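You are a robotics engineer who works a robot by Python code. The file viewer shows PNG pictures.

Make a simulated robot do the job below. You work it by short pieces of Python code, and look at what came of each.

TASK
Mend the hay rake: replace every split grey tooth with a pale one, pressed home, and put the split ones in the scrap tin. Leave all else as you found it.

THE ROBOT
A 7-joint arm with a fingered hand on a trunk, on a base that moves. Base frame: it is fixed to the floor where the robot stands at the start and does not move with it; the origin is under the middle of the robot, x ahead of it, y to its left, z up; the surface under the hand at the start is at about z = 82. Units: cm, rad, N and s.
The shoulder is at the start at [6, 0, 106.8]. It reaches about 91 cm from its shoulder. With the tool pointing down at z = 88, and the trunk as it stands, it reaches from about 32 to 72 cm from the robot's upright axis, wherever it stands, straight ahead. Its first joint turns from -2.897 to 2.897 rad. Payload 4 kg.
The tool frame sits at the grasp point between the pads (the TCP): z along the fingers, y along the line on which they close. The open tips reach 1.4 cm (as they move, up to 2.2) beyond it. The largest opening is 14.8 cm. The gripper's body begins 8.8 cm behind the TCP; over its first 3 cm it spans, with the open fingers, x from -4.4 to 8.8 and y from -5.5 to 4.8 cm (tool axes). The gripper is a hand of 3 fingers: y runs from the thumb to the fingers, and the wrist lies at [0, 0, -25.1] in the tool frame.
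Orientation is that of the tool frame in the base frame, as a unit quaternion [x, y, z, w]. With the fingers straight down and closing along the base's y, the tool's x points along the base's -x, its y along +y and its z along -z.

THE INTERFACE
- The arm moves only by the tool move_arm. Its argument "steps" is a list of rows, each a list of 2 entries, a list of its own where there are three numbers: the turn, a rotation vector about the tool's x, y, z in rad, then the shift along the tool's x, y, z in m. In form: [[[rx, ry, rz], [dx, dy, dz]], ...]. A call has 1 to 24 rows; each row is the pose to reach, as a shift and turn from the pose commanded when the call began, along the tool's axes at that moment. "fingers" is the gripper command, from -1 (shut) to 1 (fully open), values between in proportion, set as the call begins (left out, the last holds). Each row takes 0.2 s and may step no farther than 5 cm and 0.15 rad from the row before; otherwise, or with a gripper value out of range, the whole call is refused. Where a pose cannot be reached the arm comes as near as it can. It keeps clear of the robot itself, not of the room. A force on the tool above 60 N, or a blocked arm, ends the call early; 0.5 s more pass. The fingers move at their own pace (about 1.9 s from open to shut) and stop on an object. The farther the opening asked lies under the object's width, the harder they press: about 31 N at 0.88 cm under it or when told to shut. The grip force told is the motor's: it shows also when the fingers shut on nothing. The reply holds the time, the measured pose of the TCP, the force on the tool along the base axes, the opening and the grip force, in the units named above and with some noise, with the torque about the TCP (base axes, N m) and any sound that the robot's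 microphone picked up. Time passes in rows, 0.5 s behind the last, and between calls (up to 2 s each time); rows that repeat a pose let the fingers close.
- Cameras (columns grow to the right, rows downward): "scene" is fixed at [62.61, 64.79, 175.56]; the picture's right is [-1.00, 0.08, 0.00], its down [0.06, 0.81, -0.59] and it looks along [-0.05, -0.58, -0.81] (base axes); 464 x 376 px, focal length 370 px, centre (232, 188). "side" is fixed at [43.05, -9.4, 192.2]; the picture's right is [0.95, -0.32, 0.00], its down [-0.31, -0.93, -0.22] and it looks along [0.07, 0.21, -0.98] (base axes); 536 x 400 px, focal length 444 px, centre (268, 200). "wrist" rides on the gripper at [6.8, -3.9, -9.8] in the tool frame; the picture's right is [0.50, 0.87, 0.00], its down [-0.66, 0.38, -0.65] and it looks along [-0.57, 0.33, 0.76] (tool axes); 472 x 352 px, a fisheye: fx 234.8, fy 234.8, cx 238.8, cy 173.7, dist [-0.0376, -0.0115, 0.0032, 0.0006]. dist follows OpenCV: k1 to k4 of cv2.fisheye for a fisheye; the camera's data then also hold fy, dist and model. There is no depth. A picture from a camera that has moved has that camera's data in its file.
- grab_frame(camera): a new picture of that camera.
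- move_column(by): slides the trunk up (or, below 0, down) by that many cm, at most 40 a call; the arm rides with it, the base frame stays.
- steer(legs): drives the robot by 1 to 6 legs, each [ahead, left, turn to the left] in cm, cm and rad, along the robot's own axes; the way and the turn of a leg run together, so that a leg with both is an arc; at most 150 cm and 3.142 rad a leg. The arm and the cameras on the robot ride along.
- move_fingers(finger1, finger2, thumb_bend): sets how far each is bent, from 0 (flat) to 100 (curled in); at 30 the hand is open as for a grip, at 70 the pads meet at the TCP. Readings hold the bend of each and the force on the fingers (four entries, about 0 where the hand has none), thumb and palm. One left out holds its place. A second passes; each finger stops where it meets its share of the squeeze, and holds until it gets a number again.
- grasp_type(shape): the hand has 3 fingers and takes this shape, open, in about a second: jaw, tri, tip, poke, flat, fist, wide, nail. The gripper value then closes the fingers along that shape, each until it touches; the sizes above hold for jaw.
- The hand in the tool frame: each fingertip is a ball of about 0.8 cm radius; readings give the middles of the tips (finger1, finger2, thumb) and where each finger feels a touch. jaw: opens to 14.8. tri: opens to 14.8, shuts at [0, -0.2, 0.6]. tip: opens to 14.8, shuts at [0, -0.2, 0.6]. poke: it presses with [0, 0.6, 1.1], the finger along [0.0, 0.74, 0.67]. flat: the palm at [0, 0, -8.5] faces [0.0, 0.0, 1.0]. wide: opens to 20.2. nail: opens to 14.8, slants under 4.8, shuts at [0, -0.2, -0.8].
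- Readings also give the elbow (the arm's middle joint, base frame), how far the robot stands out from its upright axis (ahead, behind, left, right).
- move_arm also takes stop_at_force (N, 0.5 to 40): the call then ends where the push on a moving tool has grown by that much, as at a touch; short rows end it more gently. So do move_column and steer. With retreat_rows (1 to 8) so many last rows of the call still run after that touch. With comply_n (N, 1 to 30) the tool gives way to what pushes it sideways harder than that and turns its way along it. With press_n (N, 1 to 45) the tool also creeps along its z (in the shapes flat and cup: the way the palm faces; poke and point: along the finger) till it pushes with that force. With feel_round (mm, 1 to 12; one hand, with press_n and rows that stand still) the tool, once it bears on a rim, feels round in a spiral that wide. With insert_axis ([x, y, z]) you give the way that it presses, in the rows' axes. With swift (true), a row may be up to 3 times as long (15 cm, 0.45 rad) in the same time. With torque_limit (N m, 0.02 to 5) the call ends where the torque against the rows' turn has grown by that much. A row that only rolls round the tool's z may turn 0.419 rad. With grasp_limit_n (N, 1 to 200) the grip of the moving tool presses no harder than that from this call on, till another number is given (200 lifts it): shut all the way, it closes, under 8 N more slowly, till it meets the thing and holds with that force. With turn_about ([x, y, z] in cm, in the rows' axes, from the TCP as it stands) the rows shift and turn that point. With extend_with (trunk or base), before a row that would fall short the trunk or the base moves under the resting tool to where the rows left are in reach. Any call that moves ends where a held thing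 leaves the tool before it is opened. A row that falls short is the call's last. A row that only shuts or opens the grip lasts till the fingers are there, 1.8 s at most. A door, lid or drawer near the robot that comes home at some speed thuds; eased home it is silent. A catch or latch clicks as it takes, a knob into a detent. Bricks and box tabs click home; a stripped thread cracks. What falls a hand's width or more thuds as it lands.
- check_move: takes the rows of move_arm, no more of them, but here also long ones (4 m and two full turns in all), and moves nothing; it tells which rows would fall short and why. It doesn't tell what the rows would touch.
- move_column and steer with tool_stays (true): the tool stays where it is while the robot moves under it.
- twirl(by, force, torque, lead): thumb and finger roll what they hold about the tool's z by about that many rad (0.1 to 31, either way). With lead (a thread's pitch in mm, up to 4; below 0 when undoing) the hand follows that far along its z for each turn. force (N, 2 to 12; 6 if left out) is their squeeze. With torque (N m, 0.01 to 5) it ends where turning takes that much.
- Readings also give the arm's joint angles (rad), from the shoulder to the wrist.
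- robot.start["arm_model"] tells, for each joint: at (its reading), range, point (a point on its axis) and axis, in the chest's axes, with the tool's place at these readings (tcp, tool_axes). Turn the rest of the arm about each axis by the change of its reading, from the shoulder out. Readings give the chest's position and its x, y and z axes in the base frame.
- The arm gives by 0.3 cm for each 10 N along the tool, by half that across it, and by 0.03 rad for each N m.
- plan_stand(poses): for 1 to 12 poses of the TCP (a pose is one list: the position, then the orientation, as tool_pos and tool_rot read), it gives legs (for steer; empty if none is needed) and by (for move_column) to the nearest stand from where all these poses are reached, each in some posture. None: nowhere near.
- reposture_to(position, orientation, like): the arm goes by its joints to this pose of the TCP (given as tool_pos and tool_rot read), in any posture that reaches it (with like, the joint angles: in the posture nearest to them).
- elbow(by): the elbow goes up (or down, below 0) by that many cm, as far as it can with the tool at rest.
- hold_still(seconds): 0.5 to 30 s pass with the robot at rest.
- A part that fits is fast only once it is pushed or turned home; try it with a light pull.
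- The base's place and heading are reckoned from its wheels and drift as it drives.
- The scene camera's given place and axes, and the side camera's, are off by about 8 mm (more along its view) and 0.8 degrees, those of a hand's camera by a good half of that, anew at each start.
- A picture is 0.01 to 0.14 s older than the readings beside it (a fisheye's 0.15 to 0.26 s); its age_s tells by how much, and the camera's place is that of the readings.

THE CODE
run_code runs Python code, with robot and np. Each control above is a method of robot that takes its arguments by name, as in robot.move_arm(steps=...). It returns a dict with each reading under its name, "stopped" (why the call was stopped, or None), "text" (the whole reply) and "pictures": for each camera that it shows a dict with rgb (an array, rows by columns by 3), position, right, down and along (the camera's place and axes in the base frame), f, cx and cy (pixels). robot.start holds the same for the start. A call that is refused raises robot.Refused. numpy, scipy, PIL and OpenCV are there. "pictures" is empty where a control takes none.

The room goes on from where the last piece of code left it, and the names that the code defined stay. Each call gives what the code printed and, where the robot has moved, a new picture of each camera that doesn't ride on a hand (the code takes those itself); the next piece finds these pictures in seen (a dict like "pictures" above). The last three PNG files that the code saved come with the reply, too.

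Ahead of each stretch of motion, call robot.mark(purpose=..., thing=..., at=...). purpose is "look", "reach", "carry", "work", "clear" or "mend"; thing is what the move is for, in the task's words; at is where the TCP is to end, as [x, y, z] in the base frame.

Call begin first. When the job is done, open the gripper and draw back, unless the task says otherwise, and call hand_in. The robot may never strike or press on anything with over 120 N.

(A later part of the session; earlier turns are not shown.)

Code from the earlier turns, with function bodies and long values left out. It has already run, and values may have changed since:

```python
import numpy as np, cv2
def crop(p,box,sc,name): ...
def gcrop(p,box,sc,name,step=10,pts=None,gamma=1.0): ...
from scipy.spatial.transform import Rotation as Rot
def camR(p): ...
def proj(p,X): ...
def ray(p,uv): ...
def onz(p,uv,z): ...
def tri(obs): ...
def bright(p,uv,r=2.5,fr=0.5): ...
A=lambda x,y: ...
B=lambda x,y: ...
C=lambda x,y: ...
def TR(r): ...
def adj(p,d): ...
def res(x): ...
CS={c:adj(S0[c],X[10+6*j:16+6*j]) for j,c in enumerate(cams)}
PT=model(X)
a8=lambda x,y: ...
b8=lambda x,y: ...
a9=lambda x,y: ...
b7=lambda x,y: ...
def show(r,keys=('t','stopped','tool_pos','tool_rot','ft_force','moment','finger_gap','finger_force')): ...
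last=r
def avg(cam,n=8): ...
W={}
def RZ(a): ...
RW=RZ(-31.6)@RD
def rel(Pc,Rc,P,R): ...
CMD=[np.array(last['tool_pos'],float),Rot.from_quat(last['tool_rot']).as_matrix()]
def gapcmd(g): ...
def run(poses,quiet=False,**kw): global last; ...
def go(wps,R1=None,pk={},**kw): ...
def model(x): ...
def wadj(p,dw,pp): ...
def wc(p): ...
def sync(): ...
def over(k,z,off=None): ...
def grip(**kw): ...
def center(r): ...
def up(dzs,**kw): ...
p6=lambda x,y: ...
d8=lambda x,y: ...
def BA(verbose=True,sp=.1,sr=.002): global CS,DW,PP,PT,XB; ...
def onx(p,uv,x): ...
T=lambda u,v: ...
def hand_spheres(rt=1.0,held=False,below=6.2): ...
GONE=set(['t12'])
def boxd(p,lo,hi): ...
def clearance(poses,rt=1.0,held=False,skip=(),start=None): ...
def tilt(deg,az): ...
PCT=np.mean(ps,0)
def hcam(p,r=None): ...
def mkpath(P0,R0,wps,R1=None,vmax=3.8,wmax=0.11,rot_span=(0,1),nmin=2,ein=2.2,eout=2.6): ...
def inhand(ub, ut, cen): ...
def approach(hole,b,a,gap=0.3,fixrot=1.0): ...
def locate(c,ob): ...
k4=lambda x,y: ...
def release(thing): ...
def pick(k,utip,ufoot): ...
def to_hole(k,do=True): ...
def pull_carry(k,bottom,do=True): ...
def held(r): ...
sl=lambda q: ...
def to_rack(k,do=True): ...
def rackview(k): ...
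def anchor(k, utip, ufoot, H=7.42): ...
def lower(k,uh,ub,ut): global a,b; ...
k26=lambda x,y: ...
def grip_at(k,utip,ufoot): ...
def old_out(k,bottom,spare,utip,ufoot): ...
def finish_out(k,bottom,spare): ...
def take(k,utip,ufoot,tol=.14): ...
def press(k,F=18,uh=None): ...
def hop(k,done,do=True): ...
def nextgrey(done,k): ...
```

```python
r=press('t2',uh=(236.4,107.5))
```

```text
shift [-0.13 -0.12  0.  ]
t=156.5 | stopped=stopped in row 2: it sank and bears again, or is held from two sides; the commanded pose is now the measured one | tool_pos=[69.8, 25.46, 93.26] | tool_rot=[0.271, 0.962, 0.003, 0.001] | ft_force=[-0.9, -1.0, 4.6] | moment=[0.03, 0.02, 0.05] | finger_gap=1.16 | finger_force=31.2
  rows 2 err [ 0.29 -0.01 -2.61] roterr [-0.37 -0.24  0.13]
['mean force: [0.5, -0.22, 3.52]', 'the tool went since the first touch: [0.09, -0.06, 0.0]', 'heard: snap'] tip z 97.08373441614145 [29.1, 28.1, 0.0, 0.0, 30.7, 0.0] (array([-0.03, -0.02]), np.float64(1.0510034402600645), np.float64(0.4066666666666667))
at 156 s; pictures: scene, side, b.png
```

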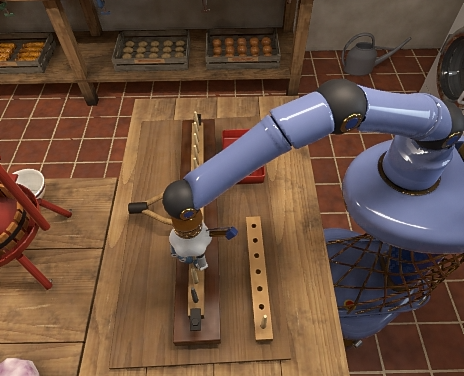

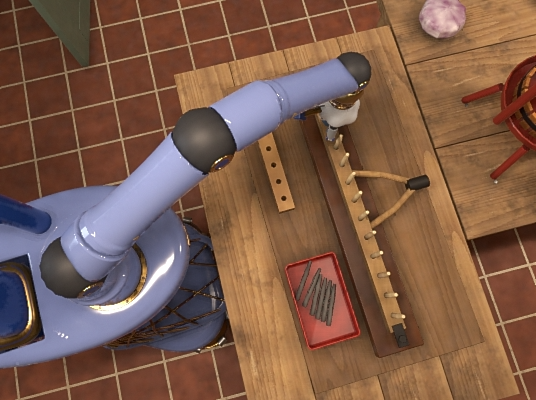

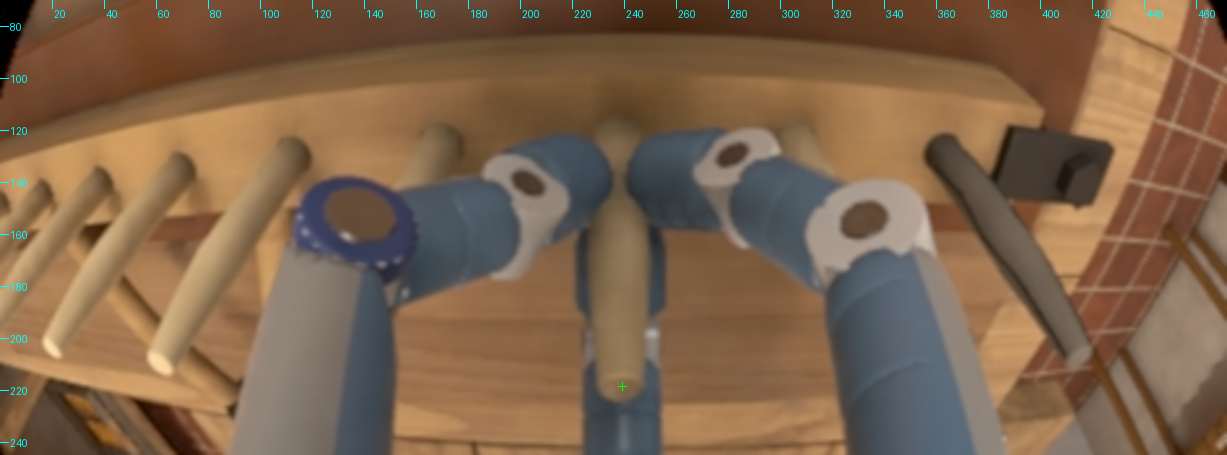

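```python
p=W['kt2']
ob={'t4':bright(p,k26(161,361),r=6),'t5':bright(p,k26(53,347),r=5),'t0':k26(1078,354),'f4':k26(293,155),'f5':k26(178,170),'f0':k26(944,152),'f3':k26(443,144)}
q,dx,mx=locate(hcam(p),ob); print(dx,mx)
print('t2',onx(q,(238.7,219),PT['t2'][0]))
Pm,Rm=TR(last); true=q['position']-Rm@PCT; print(true,CMD[0])
CMD[0]=true.copy()
print(robot.check_move(steps=[rel(CMD[0],CMD[1],over('t0',100.3),RW)])['text'])
nextgrey('t2','t0')
```

```text
[-0.22  0.01  0.09 -0.   -0.   -0.  ] 2.097263248291938
t2 [69.45 25.47 97.25]
[69.58 25.47 93.35] [69.8  25.46 93.26]
every row is in reach
fingertips at the last pose, as now bent (base frame): [[69.5, 35.6, 99.8], [71.0, 34.7, 99.7], [69.4, 33.8, 99.8]]
12 [('t3', (0.54, 0)), ('t1', (0.55, 0)), ('t2', (0.72, 0)), ('t0', (0.77, 8))]
t=158.1 | stopped=None | tool_pos=[69.81, 25.46, 93.22] | tool_rot=[0.271, 0.962, 0.003, 0.001] | ft_force=[-0.2, -1.0, 0.1] | moment=[0.0, -0.01, 0.0] | finger_gap=3.18 | finger_force=0.0
12 [('t3', (0.54, 0)), ('t1', (0.55, 0)), ('t2', (0.72, 0)), ('t0', (0.77, 8))]
t=160.8 | stopped=None | tool_pos=[69.96, 34.75, 93.41] | tool_rot=[0.272, 0.962, -0.001, 0.0] | ft_force=[-0.6, -0.1, 0.5] | moment=[0.02, 0.01, -0.01] | finger_gap=3.16 | finger_force=0.1
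  rows 12 err [ 0.26  0.06 -0.09] roterr [-0.11  0.03  0.02]
at 161 s; pictures: scene, side, a.png
```

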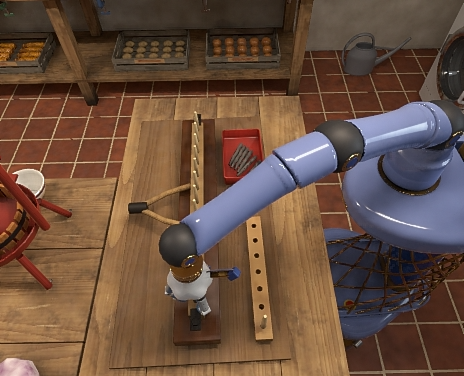

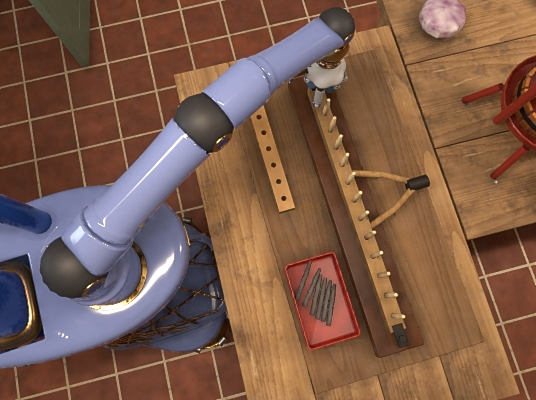

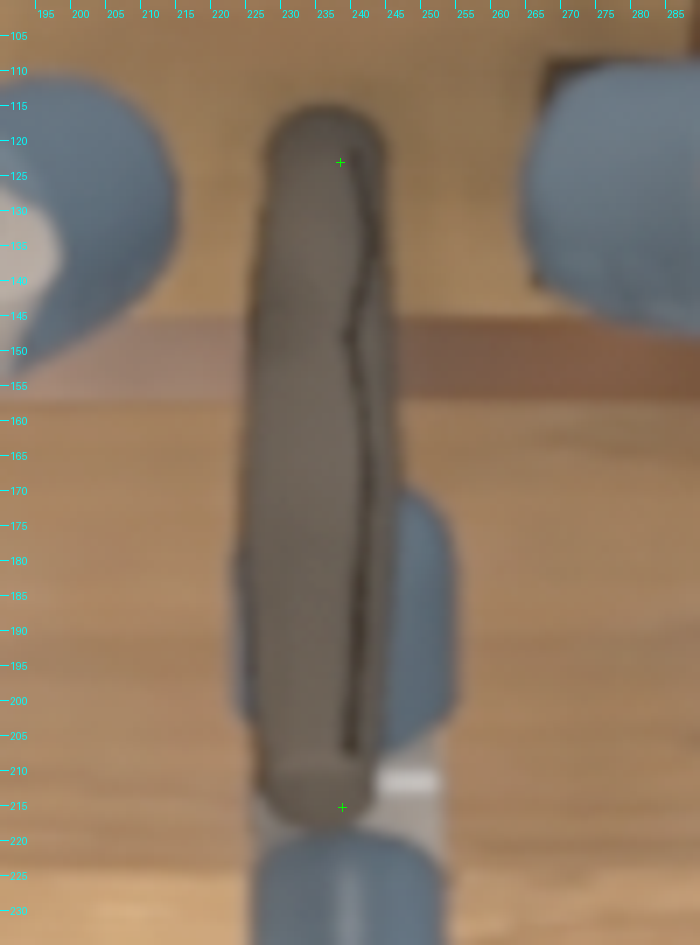

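```python
bt=[52.3,-19.3,84.9]
pull_carry('t0',bt,do=False)
take('t0',(235,213.8),(236.5,122.6))
finish_out('t0',bt,'r0')
```

```text
22 [('t1', (1.37, 0)), ('tin', (1.85, 16)), ('head', (1.9, 0)), ('floor', (2.15, 16))] [('tin', (1.79, 0)), ('board', (3.89, 0)), ('head', (5.03, 0)), ('floor', (5.26, 0))]
tooth in tool [-0.08 -0.13 -3.56] true-CMD [-0.    0.16  0.15] read-CMD [ 0.26  0.06 -0.09]
shift [ 0.   -0.16  0.  ]
t=161.2 | stopped=None | tool_pos=[69.98, 34.76, 93.4] | tool_rot=[0.272, 0.962, -0.001, 0.0] | ft_force=[0.6, 0.2, -0.6] | moment=[0.05, 0.0, -0.01] | finger_gap=3.16 | finger_force=0.0
  rows 1 err [ 0.28  0.07 -0.25] roterr [-0.11  0.03  0.02]
t=162.7 | stopped=None | tool_pos=[69.94, 34.73, 93.35] | tool_rot=[0.272, 0.962, -0.001, 0.0] | ft_force=[-2.5, 1.5, -0.7] | moment=[0.02, 0.01, -0.02] | finger_gap=0.75 | finger_force=21.8
  tips [[0.76, 0.62, 0.65], [-0.96, 0.74, 0.53], [0.09, -1.01, 0.55]] [16.5, 16.5, 0.0, 0.1, 17.7, 0.0] [69.0, 68.0, 68.0]
(array([-0.14,  0.04]), np.float64(1.0751073727523939), np.float64(0.5766666666666668)) [-0.21, 0.04, 0.17]
22 [('t1', (1.46, 0)), ('tin', (1.85, 16)), ('head', (2.04, 0)), ('floor', (2.15, 16))] [('tin', (1.79, 0)), ('board', (3.89, 0)), ('head', (5.03, 0)), ('floor', (5.26, 0))]
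t=167.6 | stopped=None | tool_pos=[54.09, -16.13, 89.48] | tool_rot=[0.257, 0.919, -0.292, -0.065] | ft_force=[0.4, 0.1, 1.2] | moment=[-0.03, -0.02, -0.03] | finger_gap=0.81 | finger_force=21.2
  rows 22 err [ 0.15  0.08 -0.42] roterr [0.31 0.18 0.26]
['heard: pop'] [18.8, 25.6, 0.1, 0.1, 24.3, 0.1]
t=168.8 | stopped=None | tool_pos=[54.12, -16.13, 89.46] | tool_rot=[0.258, 0.919, -0.293, -0.064] | ft_force=[0.1, 0.7, -0.2] | moment=[-0.01, 0.02, 0.01] | finger_gap=3.19 | finger_force=0.0
[]
20 [('r0', (0.77, 16)), ('rack', (2.2, 19)), ('tin', (2.23, 0)), ('board', (3.89, 19))]
t=173.3 | stopped=None | tool_pos=[54.61, 40.15, 88.85] | tool_rot=[0.273, 0.962, 0.0, 0.0] | ft_force=[0.4, -0.3, -0.2] | moment=[0.01, 0.0, 0.02] | finger_gap=3.24 | finger_force=0.0
  rows 20 err [ 0.16 -0.33 -0.35] roterr [ 0.    0.   -0.09]
at 173 s; pictures: scene, side, c.png, b.png
```

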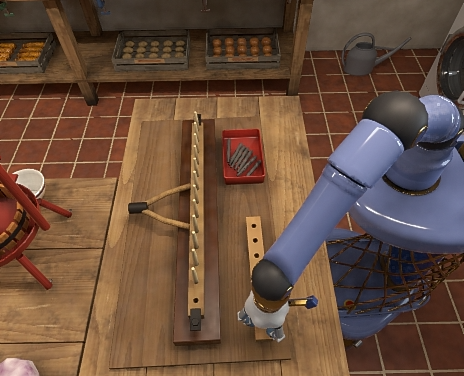

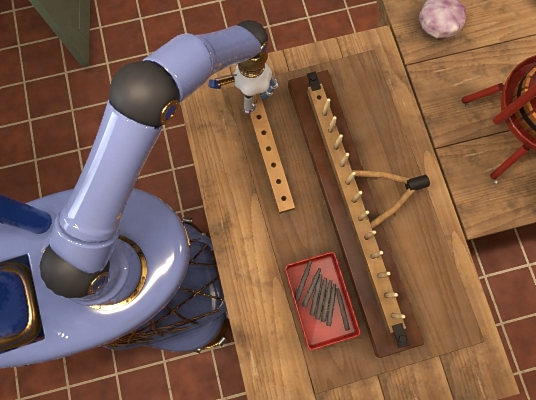

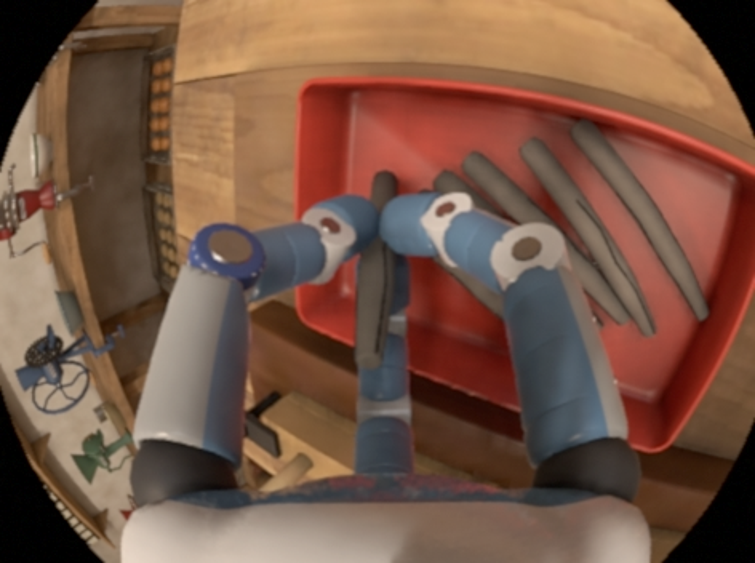

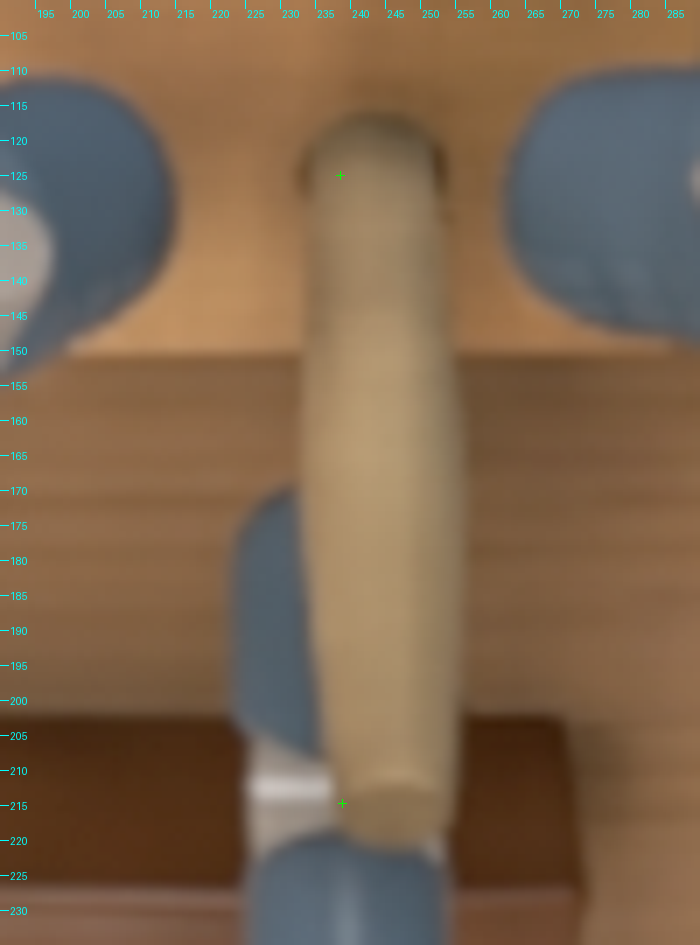

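```python
take('r0',(246,216.7),(243,125.2)); GONE.add('r0')
to_hole('t0')
```

```text
tooth in tool [ 0.23  0.2  -3.79] true-CMD [ 0.08 -0.29 -0.27] read-CMD [ 0.16 -0.33 -0.35]
shift [-0.08  0.29  0.  ]
t=173.8 | stopped=None | tool_pos=[54.64, 40.55, 88.92] | tool_rot=[0.273, 0.962, -0.001, 0.001] | ft_force=[-0.1, 0.3, 0.4] | moment=[-0.02, 0.02, -0.01] | finger_gap=3.24 | finger_force=0.0
  rows 1 err [ 0.19  0.07 -0.01] roterr [-0.14 -0.08 -0.09]
t=175.5 | stopped=None | tool_pos=[54.64, 40.55, 88.93] | tool_rot=[0.273, 0.962, 0.0, 0.0] | ft_force=[-1.2, 0.7, -0.2] | moment=[-0.02, -0.02, 0.0] | finger_gap=0.87 | finger_force=31.0
  tips [[0.91, 0.63, 0.49], [-0.96, 0.59, 0.57], [-0.02, -1.03, 0.53]] [28.1, 27.8, 0.0, 0.1, 28.6, 0.0] [69.0, 69.0, 67.0]
(array([-0.01,  0.06]), np.float64(1.0867039251691364), np.float64(0.53)) [0.08, 0.13, 0.16]
10 [('rack', (1.45, 0)), ('t1', (1.56, 6)), ('head', (2.2, 6)), ('floor', (4.45, 0))]
t=178.0 | stopped=None | tool_pos=[69.76, 34.67, 98.29] | tool_rot=[0.273, 0.962, -0.001, 0.0] | ft_force=[-0.4, 0.5, 0.1] | moment=[-0.01, -0.01, 0.01] | finger_gap=0.87 | finger_force=30.9
  rows 10 err [ 0.06 -0.02  0.09] roterr [-0.11  0.03 -0.09]
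(array([0.05, 0.02]), np.float64(1.0514557073437758), np.float64(0.5399999999999999))
at 178 s; pictures: scene, side, a.png, b.png, c.png
```

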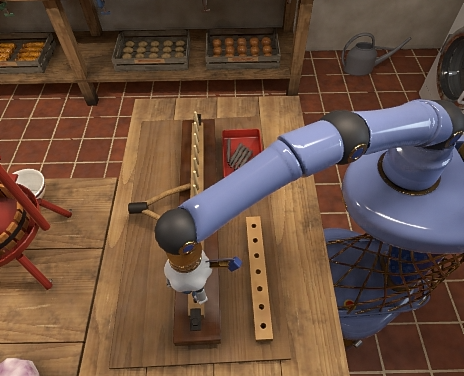

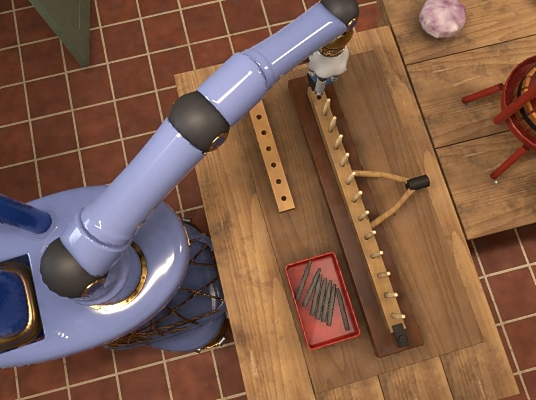

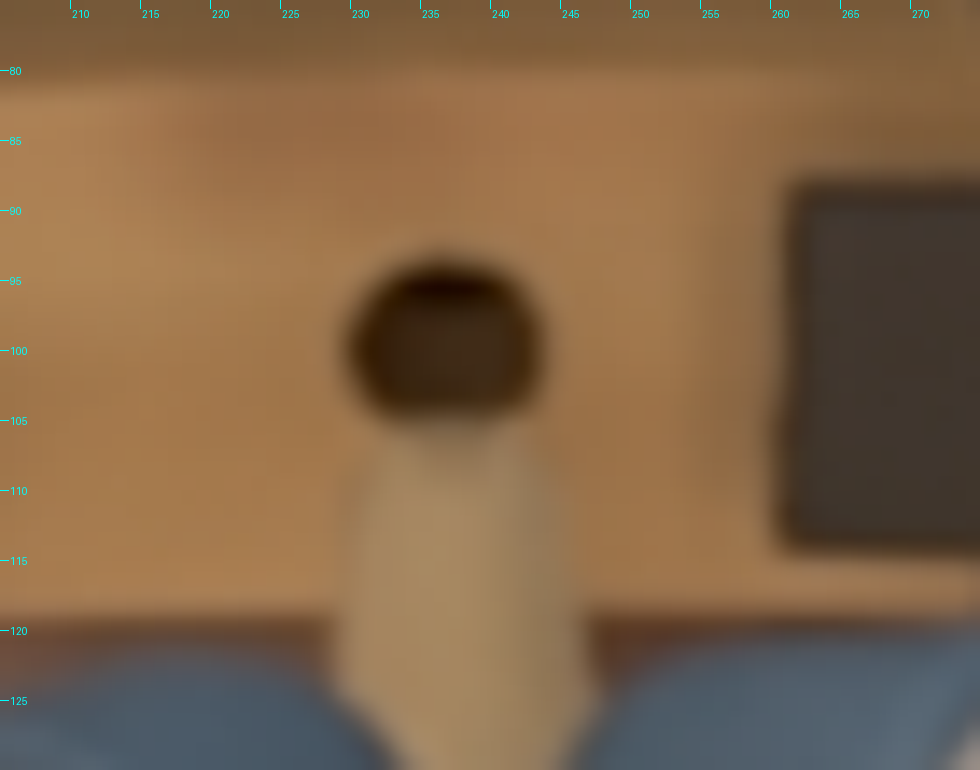

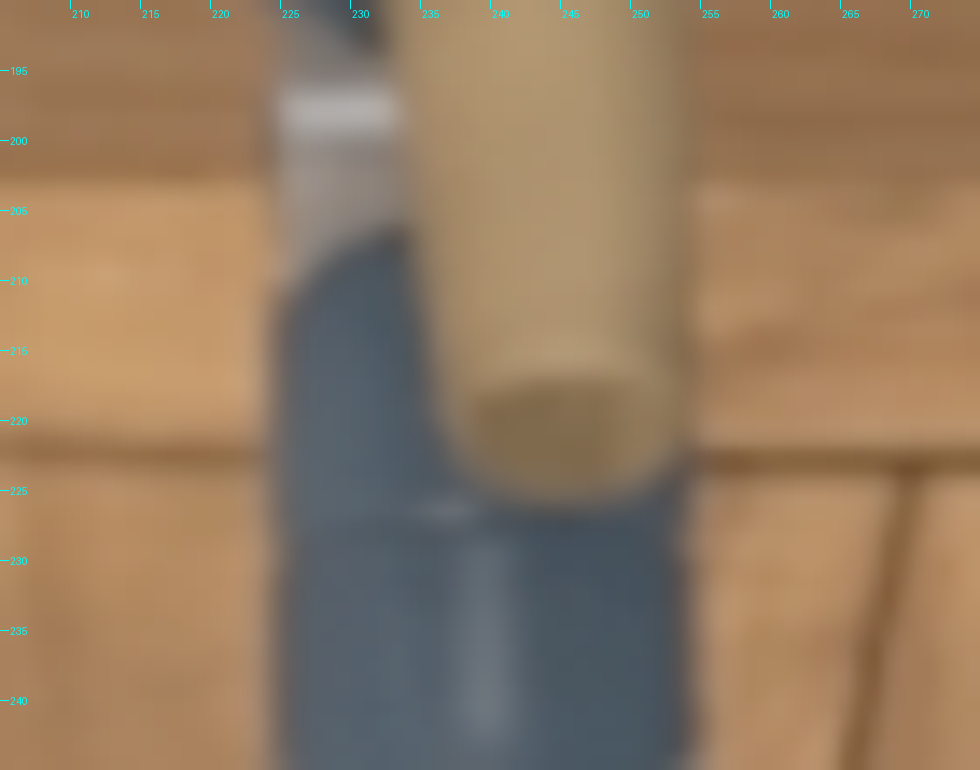

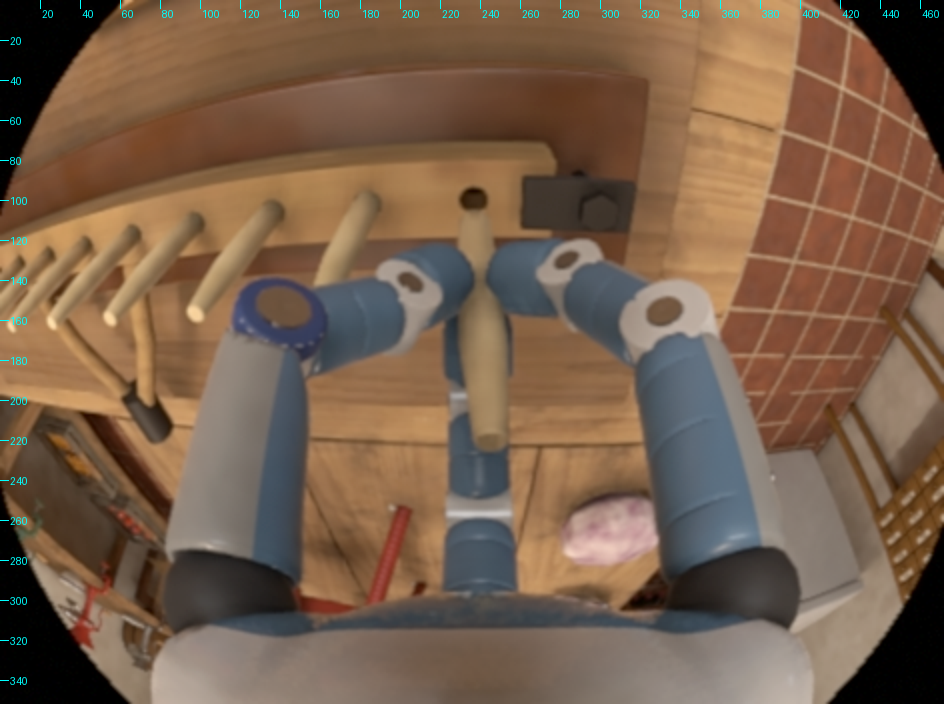

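```python
lower('t0',(236.5,98.9),(237.3,111.3),(245,221.3))
```

```text
b [-0.01 -0.11  5.81] a [-0.02 -0.03  1.  ] hole [69.96 34.47 89.49] bottom [69.71 34.56 92.48] model [69.69 34.69 89.49]
move [ 0.24 -0.3  -2.59]
t=179.3 | stopped=None | tool_pos=[69.99, 34.52, 95.48] | tool_rot=[0.274, 0.962, 0.017, -0.004] | ft_force=[0.0, -0.3, 0.3] | moment=[0.01, -0.01, -0.01] | finger_gap=0.87 | finger_force=30.9
  rows 4 err [ 0.05  0.14 -0.13] roterr [-0.12  0.08 -0.2 ]
[[237.24 111.3 ]
 [237.08 108.99]]
at 179 s; pictures: scene, side, a.png, b.png
```

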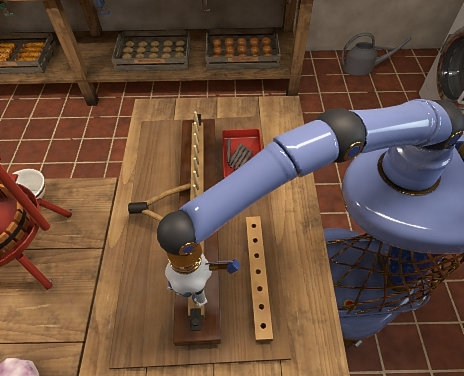

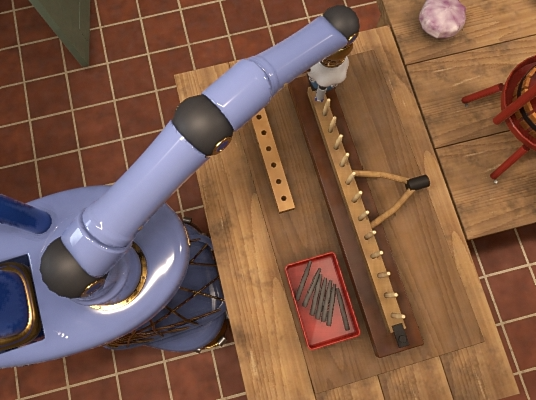

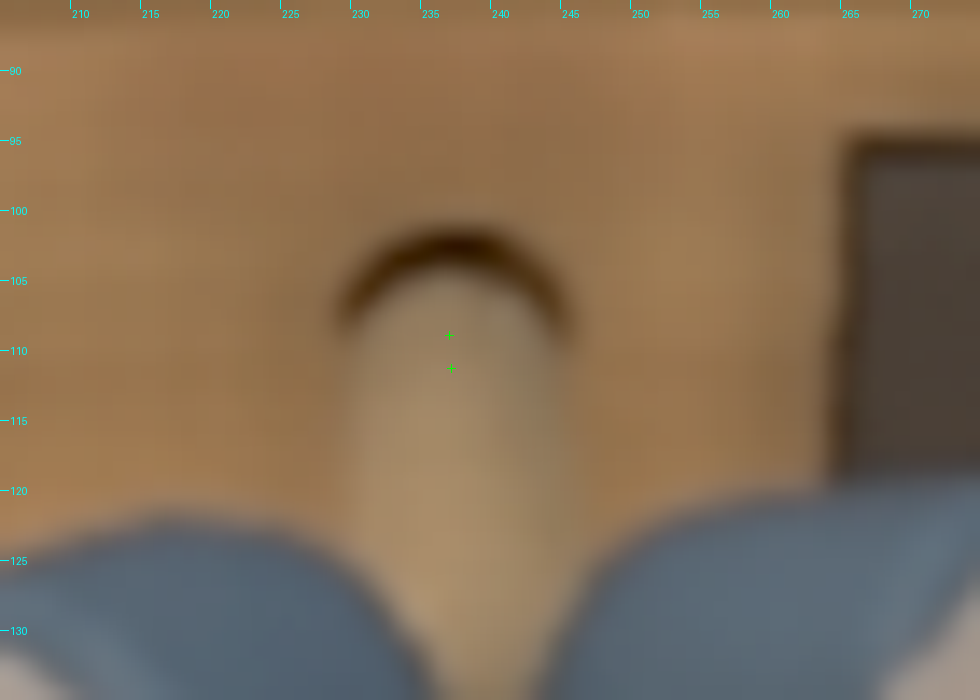

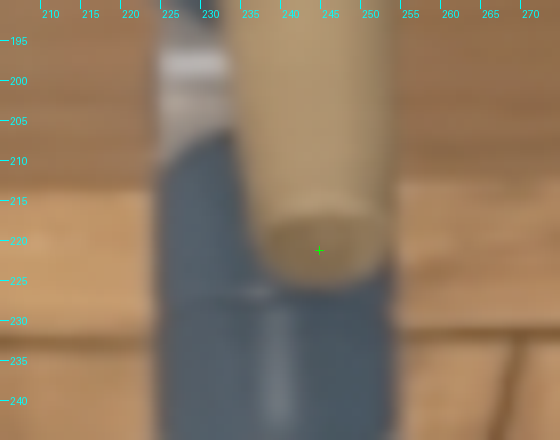

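```python
r=press('t0')
```

```text
t=182.5 | stopped=stopped in row 2: it sank and bears again, or is held from two sides; the commanded pose is now the measured one | tool_pos=[69.98, 34.43, 93.28] | tool_rot=[0.275, 0.961, 0.02, -0.004] | ft_force=[-1.6, -0.1, 3.5] | moment=[0.02, 0.01, -0.04] | finger_gap=0.88 | finger_force=31.4
  rows 2 err [ 0.04  0.05 -2.33] roterr [ 0.21 -0.01 -0.34]
['mean force: [-0.05, 0.39, 3.44]', 'the tool went since the first touch: [0.0, 0.03, 0.01]', 'heard: snap'] tip z 97.2670001768661 [31.5, 28.3, 0.0, 0.0, 30.6, 0.0] (array([0.09, 0.02]), np.float64(1.0277020252020324), np.float64(0.48))
at 183 s; pictures: scene, side, b.png
```

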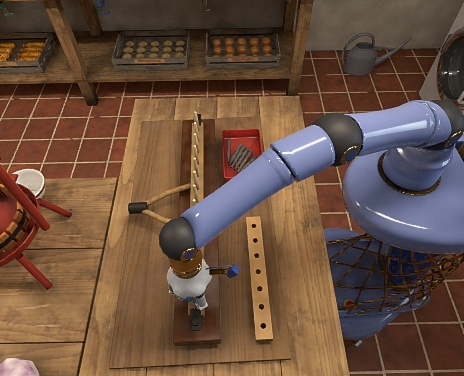

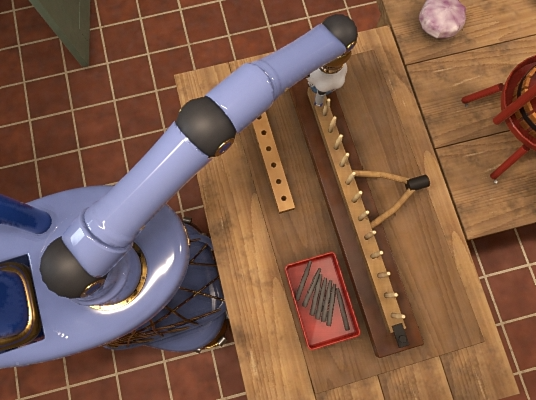

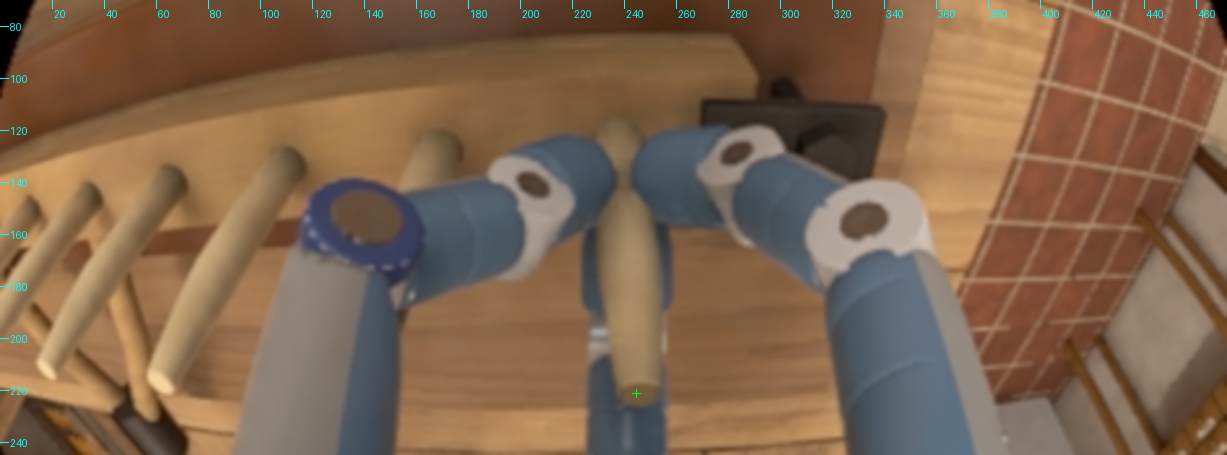

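```python
GONE.discard('t0')
CMD[0]=CMD[0]+[-.2,.1,0]
c0=CMD[0].copy(); R0_=CMD[1].copy(); c1=over('t0',c0[2]); rv=Rot.from_matrix(R0_.T@RW).as_rotvec()
pre=[(np.r_[(c0+(c1-c0)*q)[:2],z],R0_@Rot.from_rotvec(rv*q).as_matrix()) for z,q in ((c0[2]+1.0,.7),(c0[2]+3.3,1),(99.3,1))]
mid=mkpath(pre[-1][0],RW,[[68.3,34,101.5],[63.5,31.5,105.5]],RW,vmax=3.5,ein=1.3,eout=1.3)
print(clearance(pre+mid,rt=2.35))
r=release('pale tooth')
robot.mark(purpose='clear',thing='hay rake',at=[50,24,112])
r=run(pre+mid)
r=go([[50,24,112]],RW,fingers=1,pk=dict(ein=1.5))
F={c:avg(c,10) for c in ['scene','side','wrist']}
cs={c:dict(CS[c],rgb=F[c]['rgb']) for c in ['scene','side']}
for i in range(13):
    k='t%d'%i; o=[(cs[c],bright(cs[c],proj(cs[c],PT[k])[0])) for c in cs]
    Xk,e=tri(o); print(k,Xk,Xk-PT[k],e)
gcrop(F['scene'],(120,100,300,360),4,'a.png',step=0)
gcrop(F['side'],(230,55,440,365),4,'b.png',step=0)
gcrop(F['wrist'],(0,0,472,352),2.6,'c.png',step=0)
```

```text
[('t1', (0.54, 0)), ('t0', (0.65, 0)), ('head', (2.34, 0)), ('t2', (3.24, 0))]
t=185.6 | stopped=None | tool_pos=[63.91, 31.37, 105.36] | tool_rot=[0.271, 0.963, 0.001, 0.0] | ft_force=[0.0, -0.1, 0.0] | moment=[0.02, -0.01, 0.03] | finger_gap=3.05 | finger_force=0.1
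  rows 7 err [ 0.41 -0.13 -0.14] roterr [ 0.11 -0.03  0.17]
t=187.3 | stopped=None | tool_pos=[50.32, 24.02, 111.81] | tool_rot=[0.271, 0.963, 0.0, 0.0] | ft_force=[0.0, -0.4, 0.5] | moment=[-0.01, -0.02, -0.04] | finger_gap=14.68 | finger_force=0.1
  rows 6 err [ 0.32  0.02 -0.19] roterr [0.   0.   0.17]
t0 [69.71 34.65 97.13] [ 0.02 -0.04 -0.07] [array([0.1, 0. ]), array([ 0.1, -0. ])]
t1 [69.61 30.09 97.21] [ 0.04 -0.    0.01] [array([-0.1, -0. ]), array([-0.1,  0. ])]
t2 [69.48 25.47 97.13] [ 0.03 -0.02 -0.07] [array([0., 0.]), array([ 0., -0.])]
t3 [69.36 20.87 97.2 ] [ 0.03 -0.02 -0.  ] [array([0.1, 0. ]), array([ 0.1, -0. ])]
t4 [69.23 16.29 97.2 ] [ 0.03 -0.   -0.  ] [array([-0.1, -0. ]), array([-0.1,  0. ])]
t5 [69.09 11.68 97.28] [ 0.01 -0.01  0.07] [array([0.1, 0. ]), array([ 0.1, -0. ])]
t6 [69.01  7.08 97.19] [ 0.04 -0.01 -0.01] [array([0., 0.]), array([ 0., -0.])]
t7 [68.88  2.48 97.17] [ 0.04 -0.01 -0.03] [array([-0., -0.]), array([-0.,  0.])]
t8 [68.73 -2.12 97.21] [ 0.01 -0.01  0.  ] [array([-0.1, -0. ]), array([-0.1,  0. ])]
t9 [68.64 -6.72 97.2 ] [ 0.04 -0.01 -0.  ] [array([-0., -0.]), array([-0.,  0.])]
t10 [ 68.53 -11.33  97.21] [ 0.06 -0.02  0.01] [array([0., 0.]), array([ 0.1, -0. ])]
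t11 [ 68.44 -15.92  97.2 ] [ 0.09 -0.01 -0.  ] [array([0.1, 0. ]), array([ 0.1, -0. ])]
t12 [ 68.3  -20.54  97.1 ] [ 0.07 -0.03 -0.1 ] [array([-0., -0.]), array([-0.,  0.])]
at 187 s; pictures: scene, side, a.png, b.png, c.png
```

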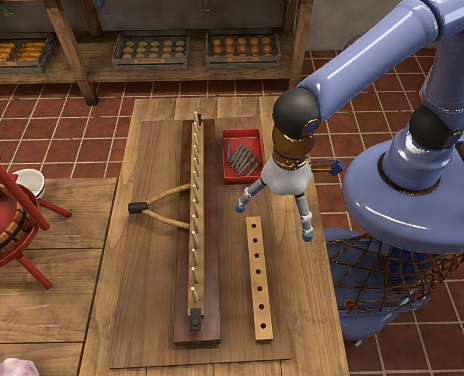

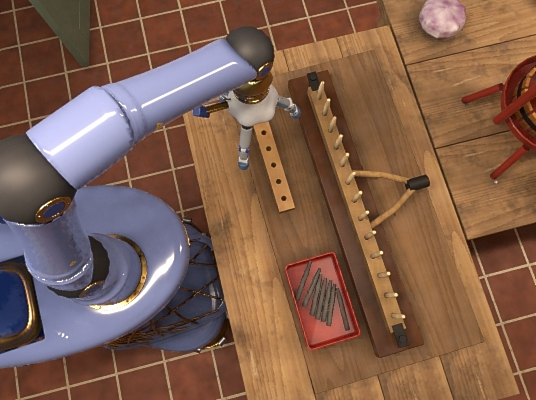

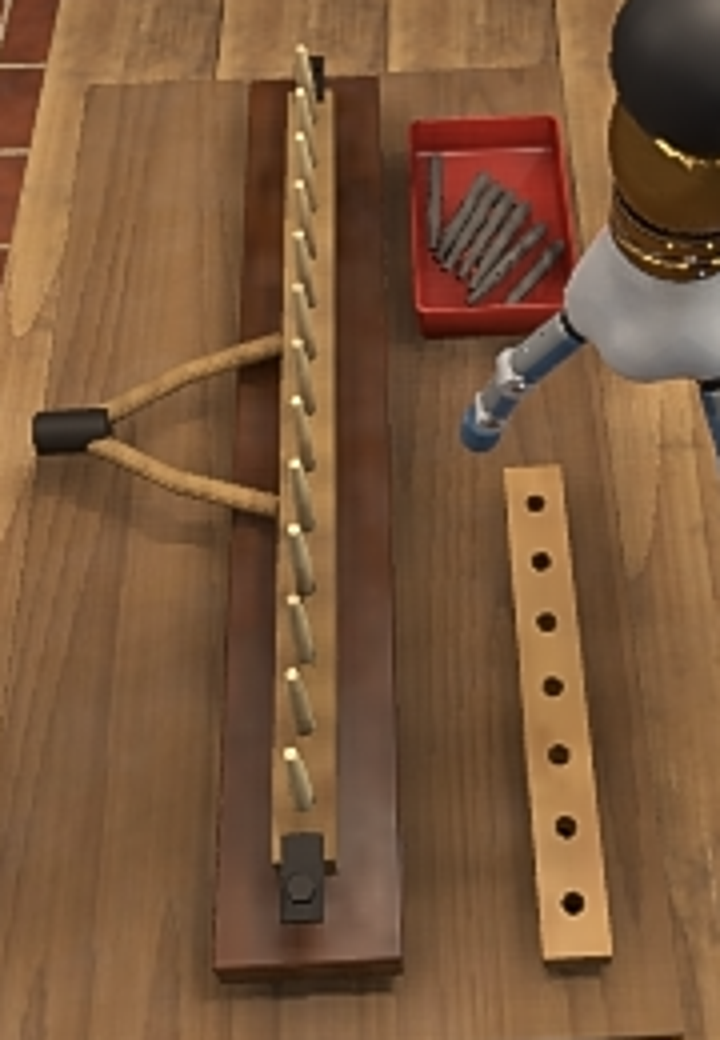

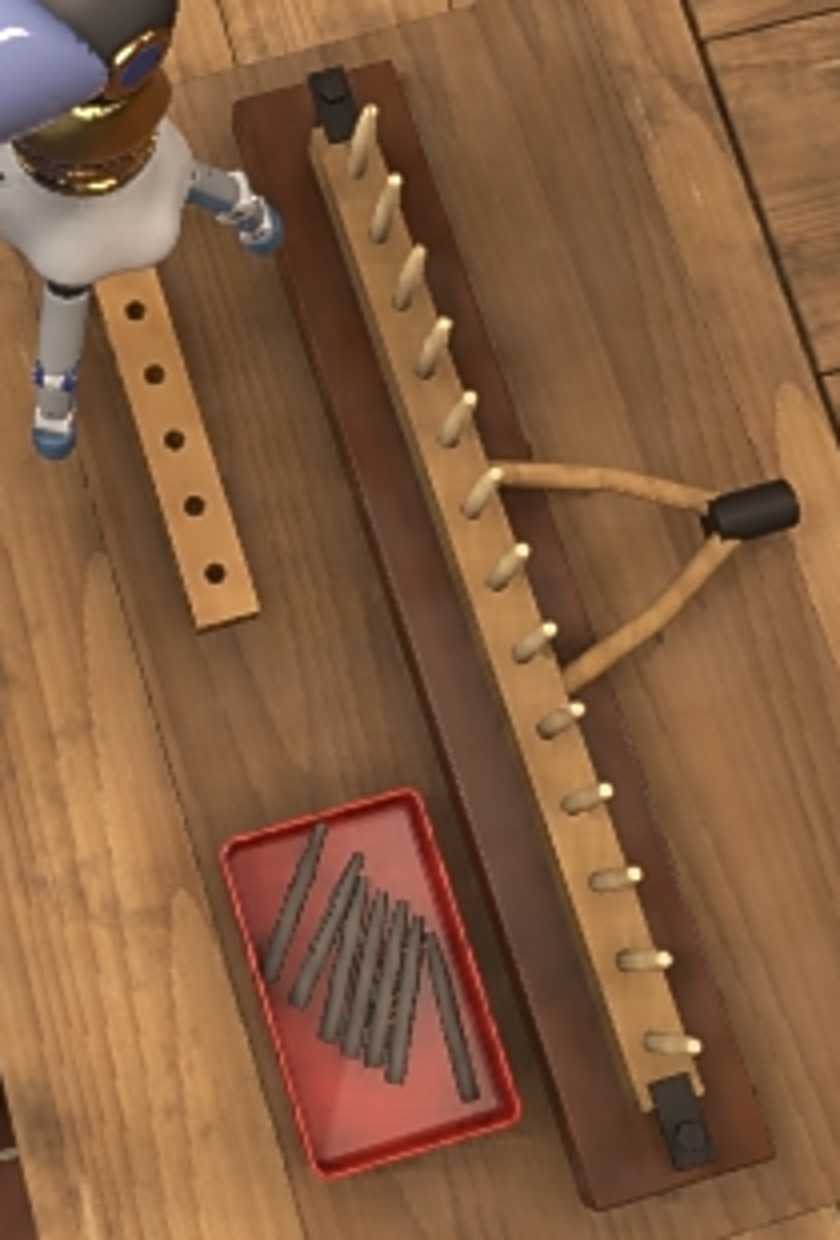

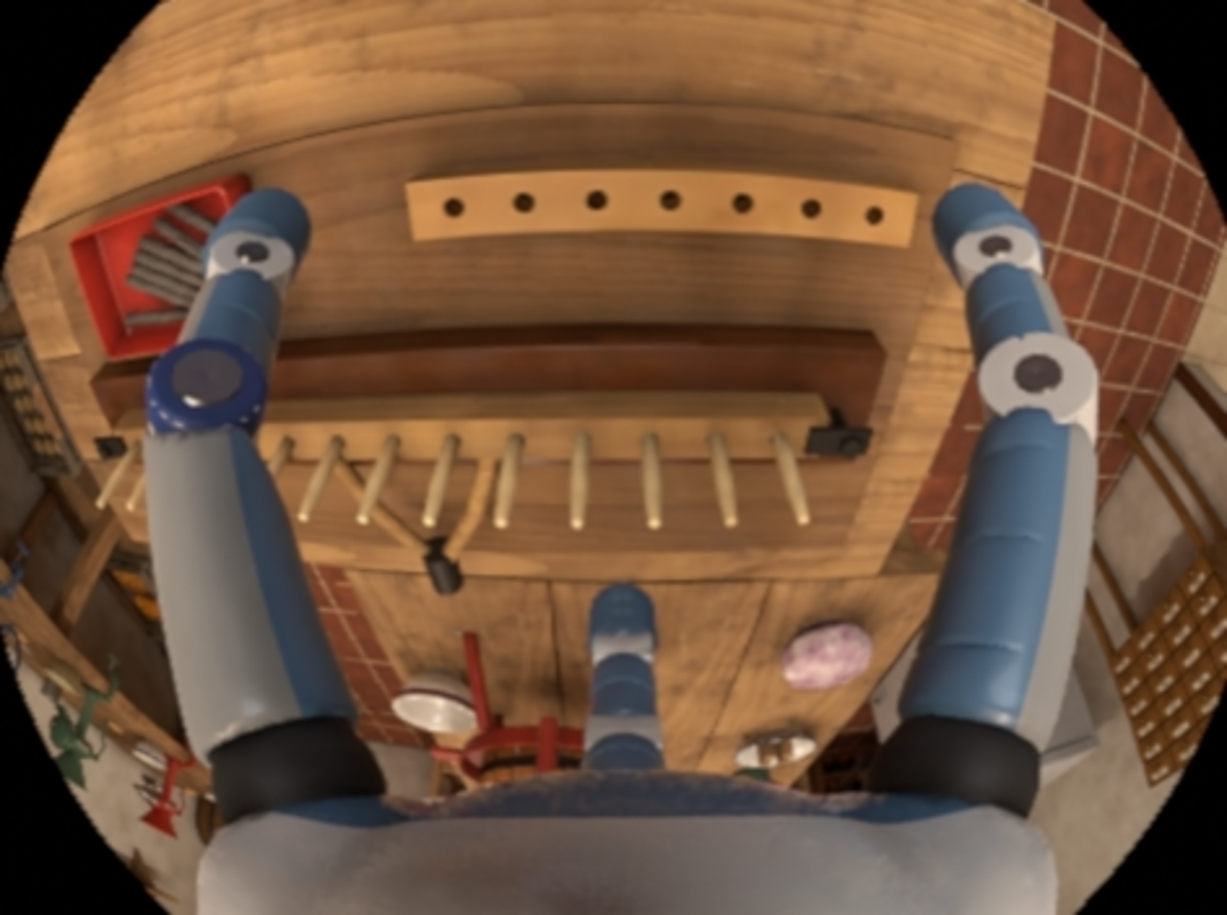

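Request:
hand_in()

```text
Handed in.
```

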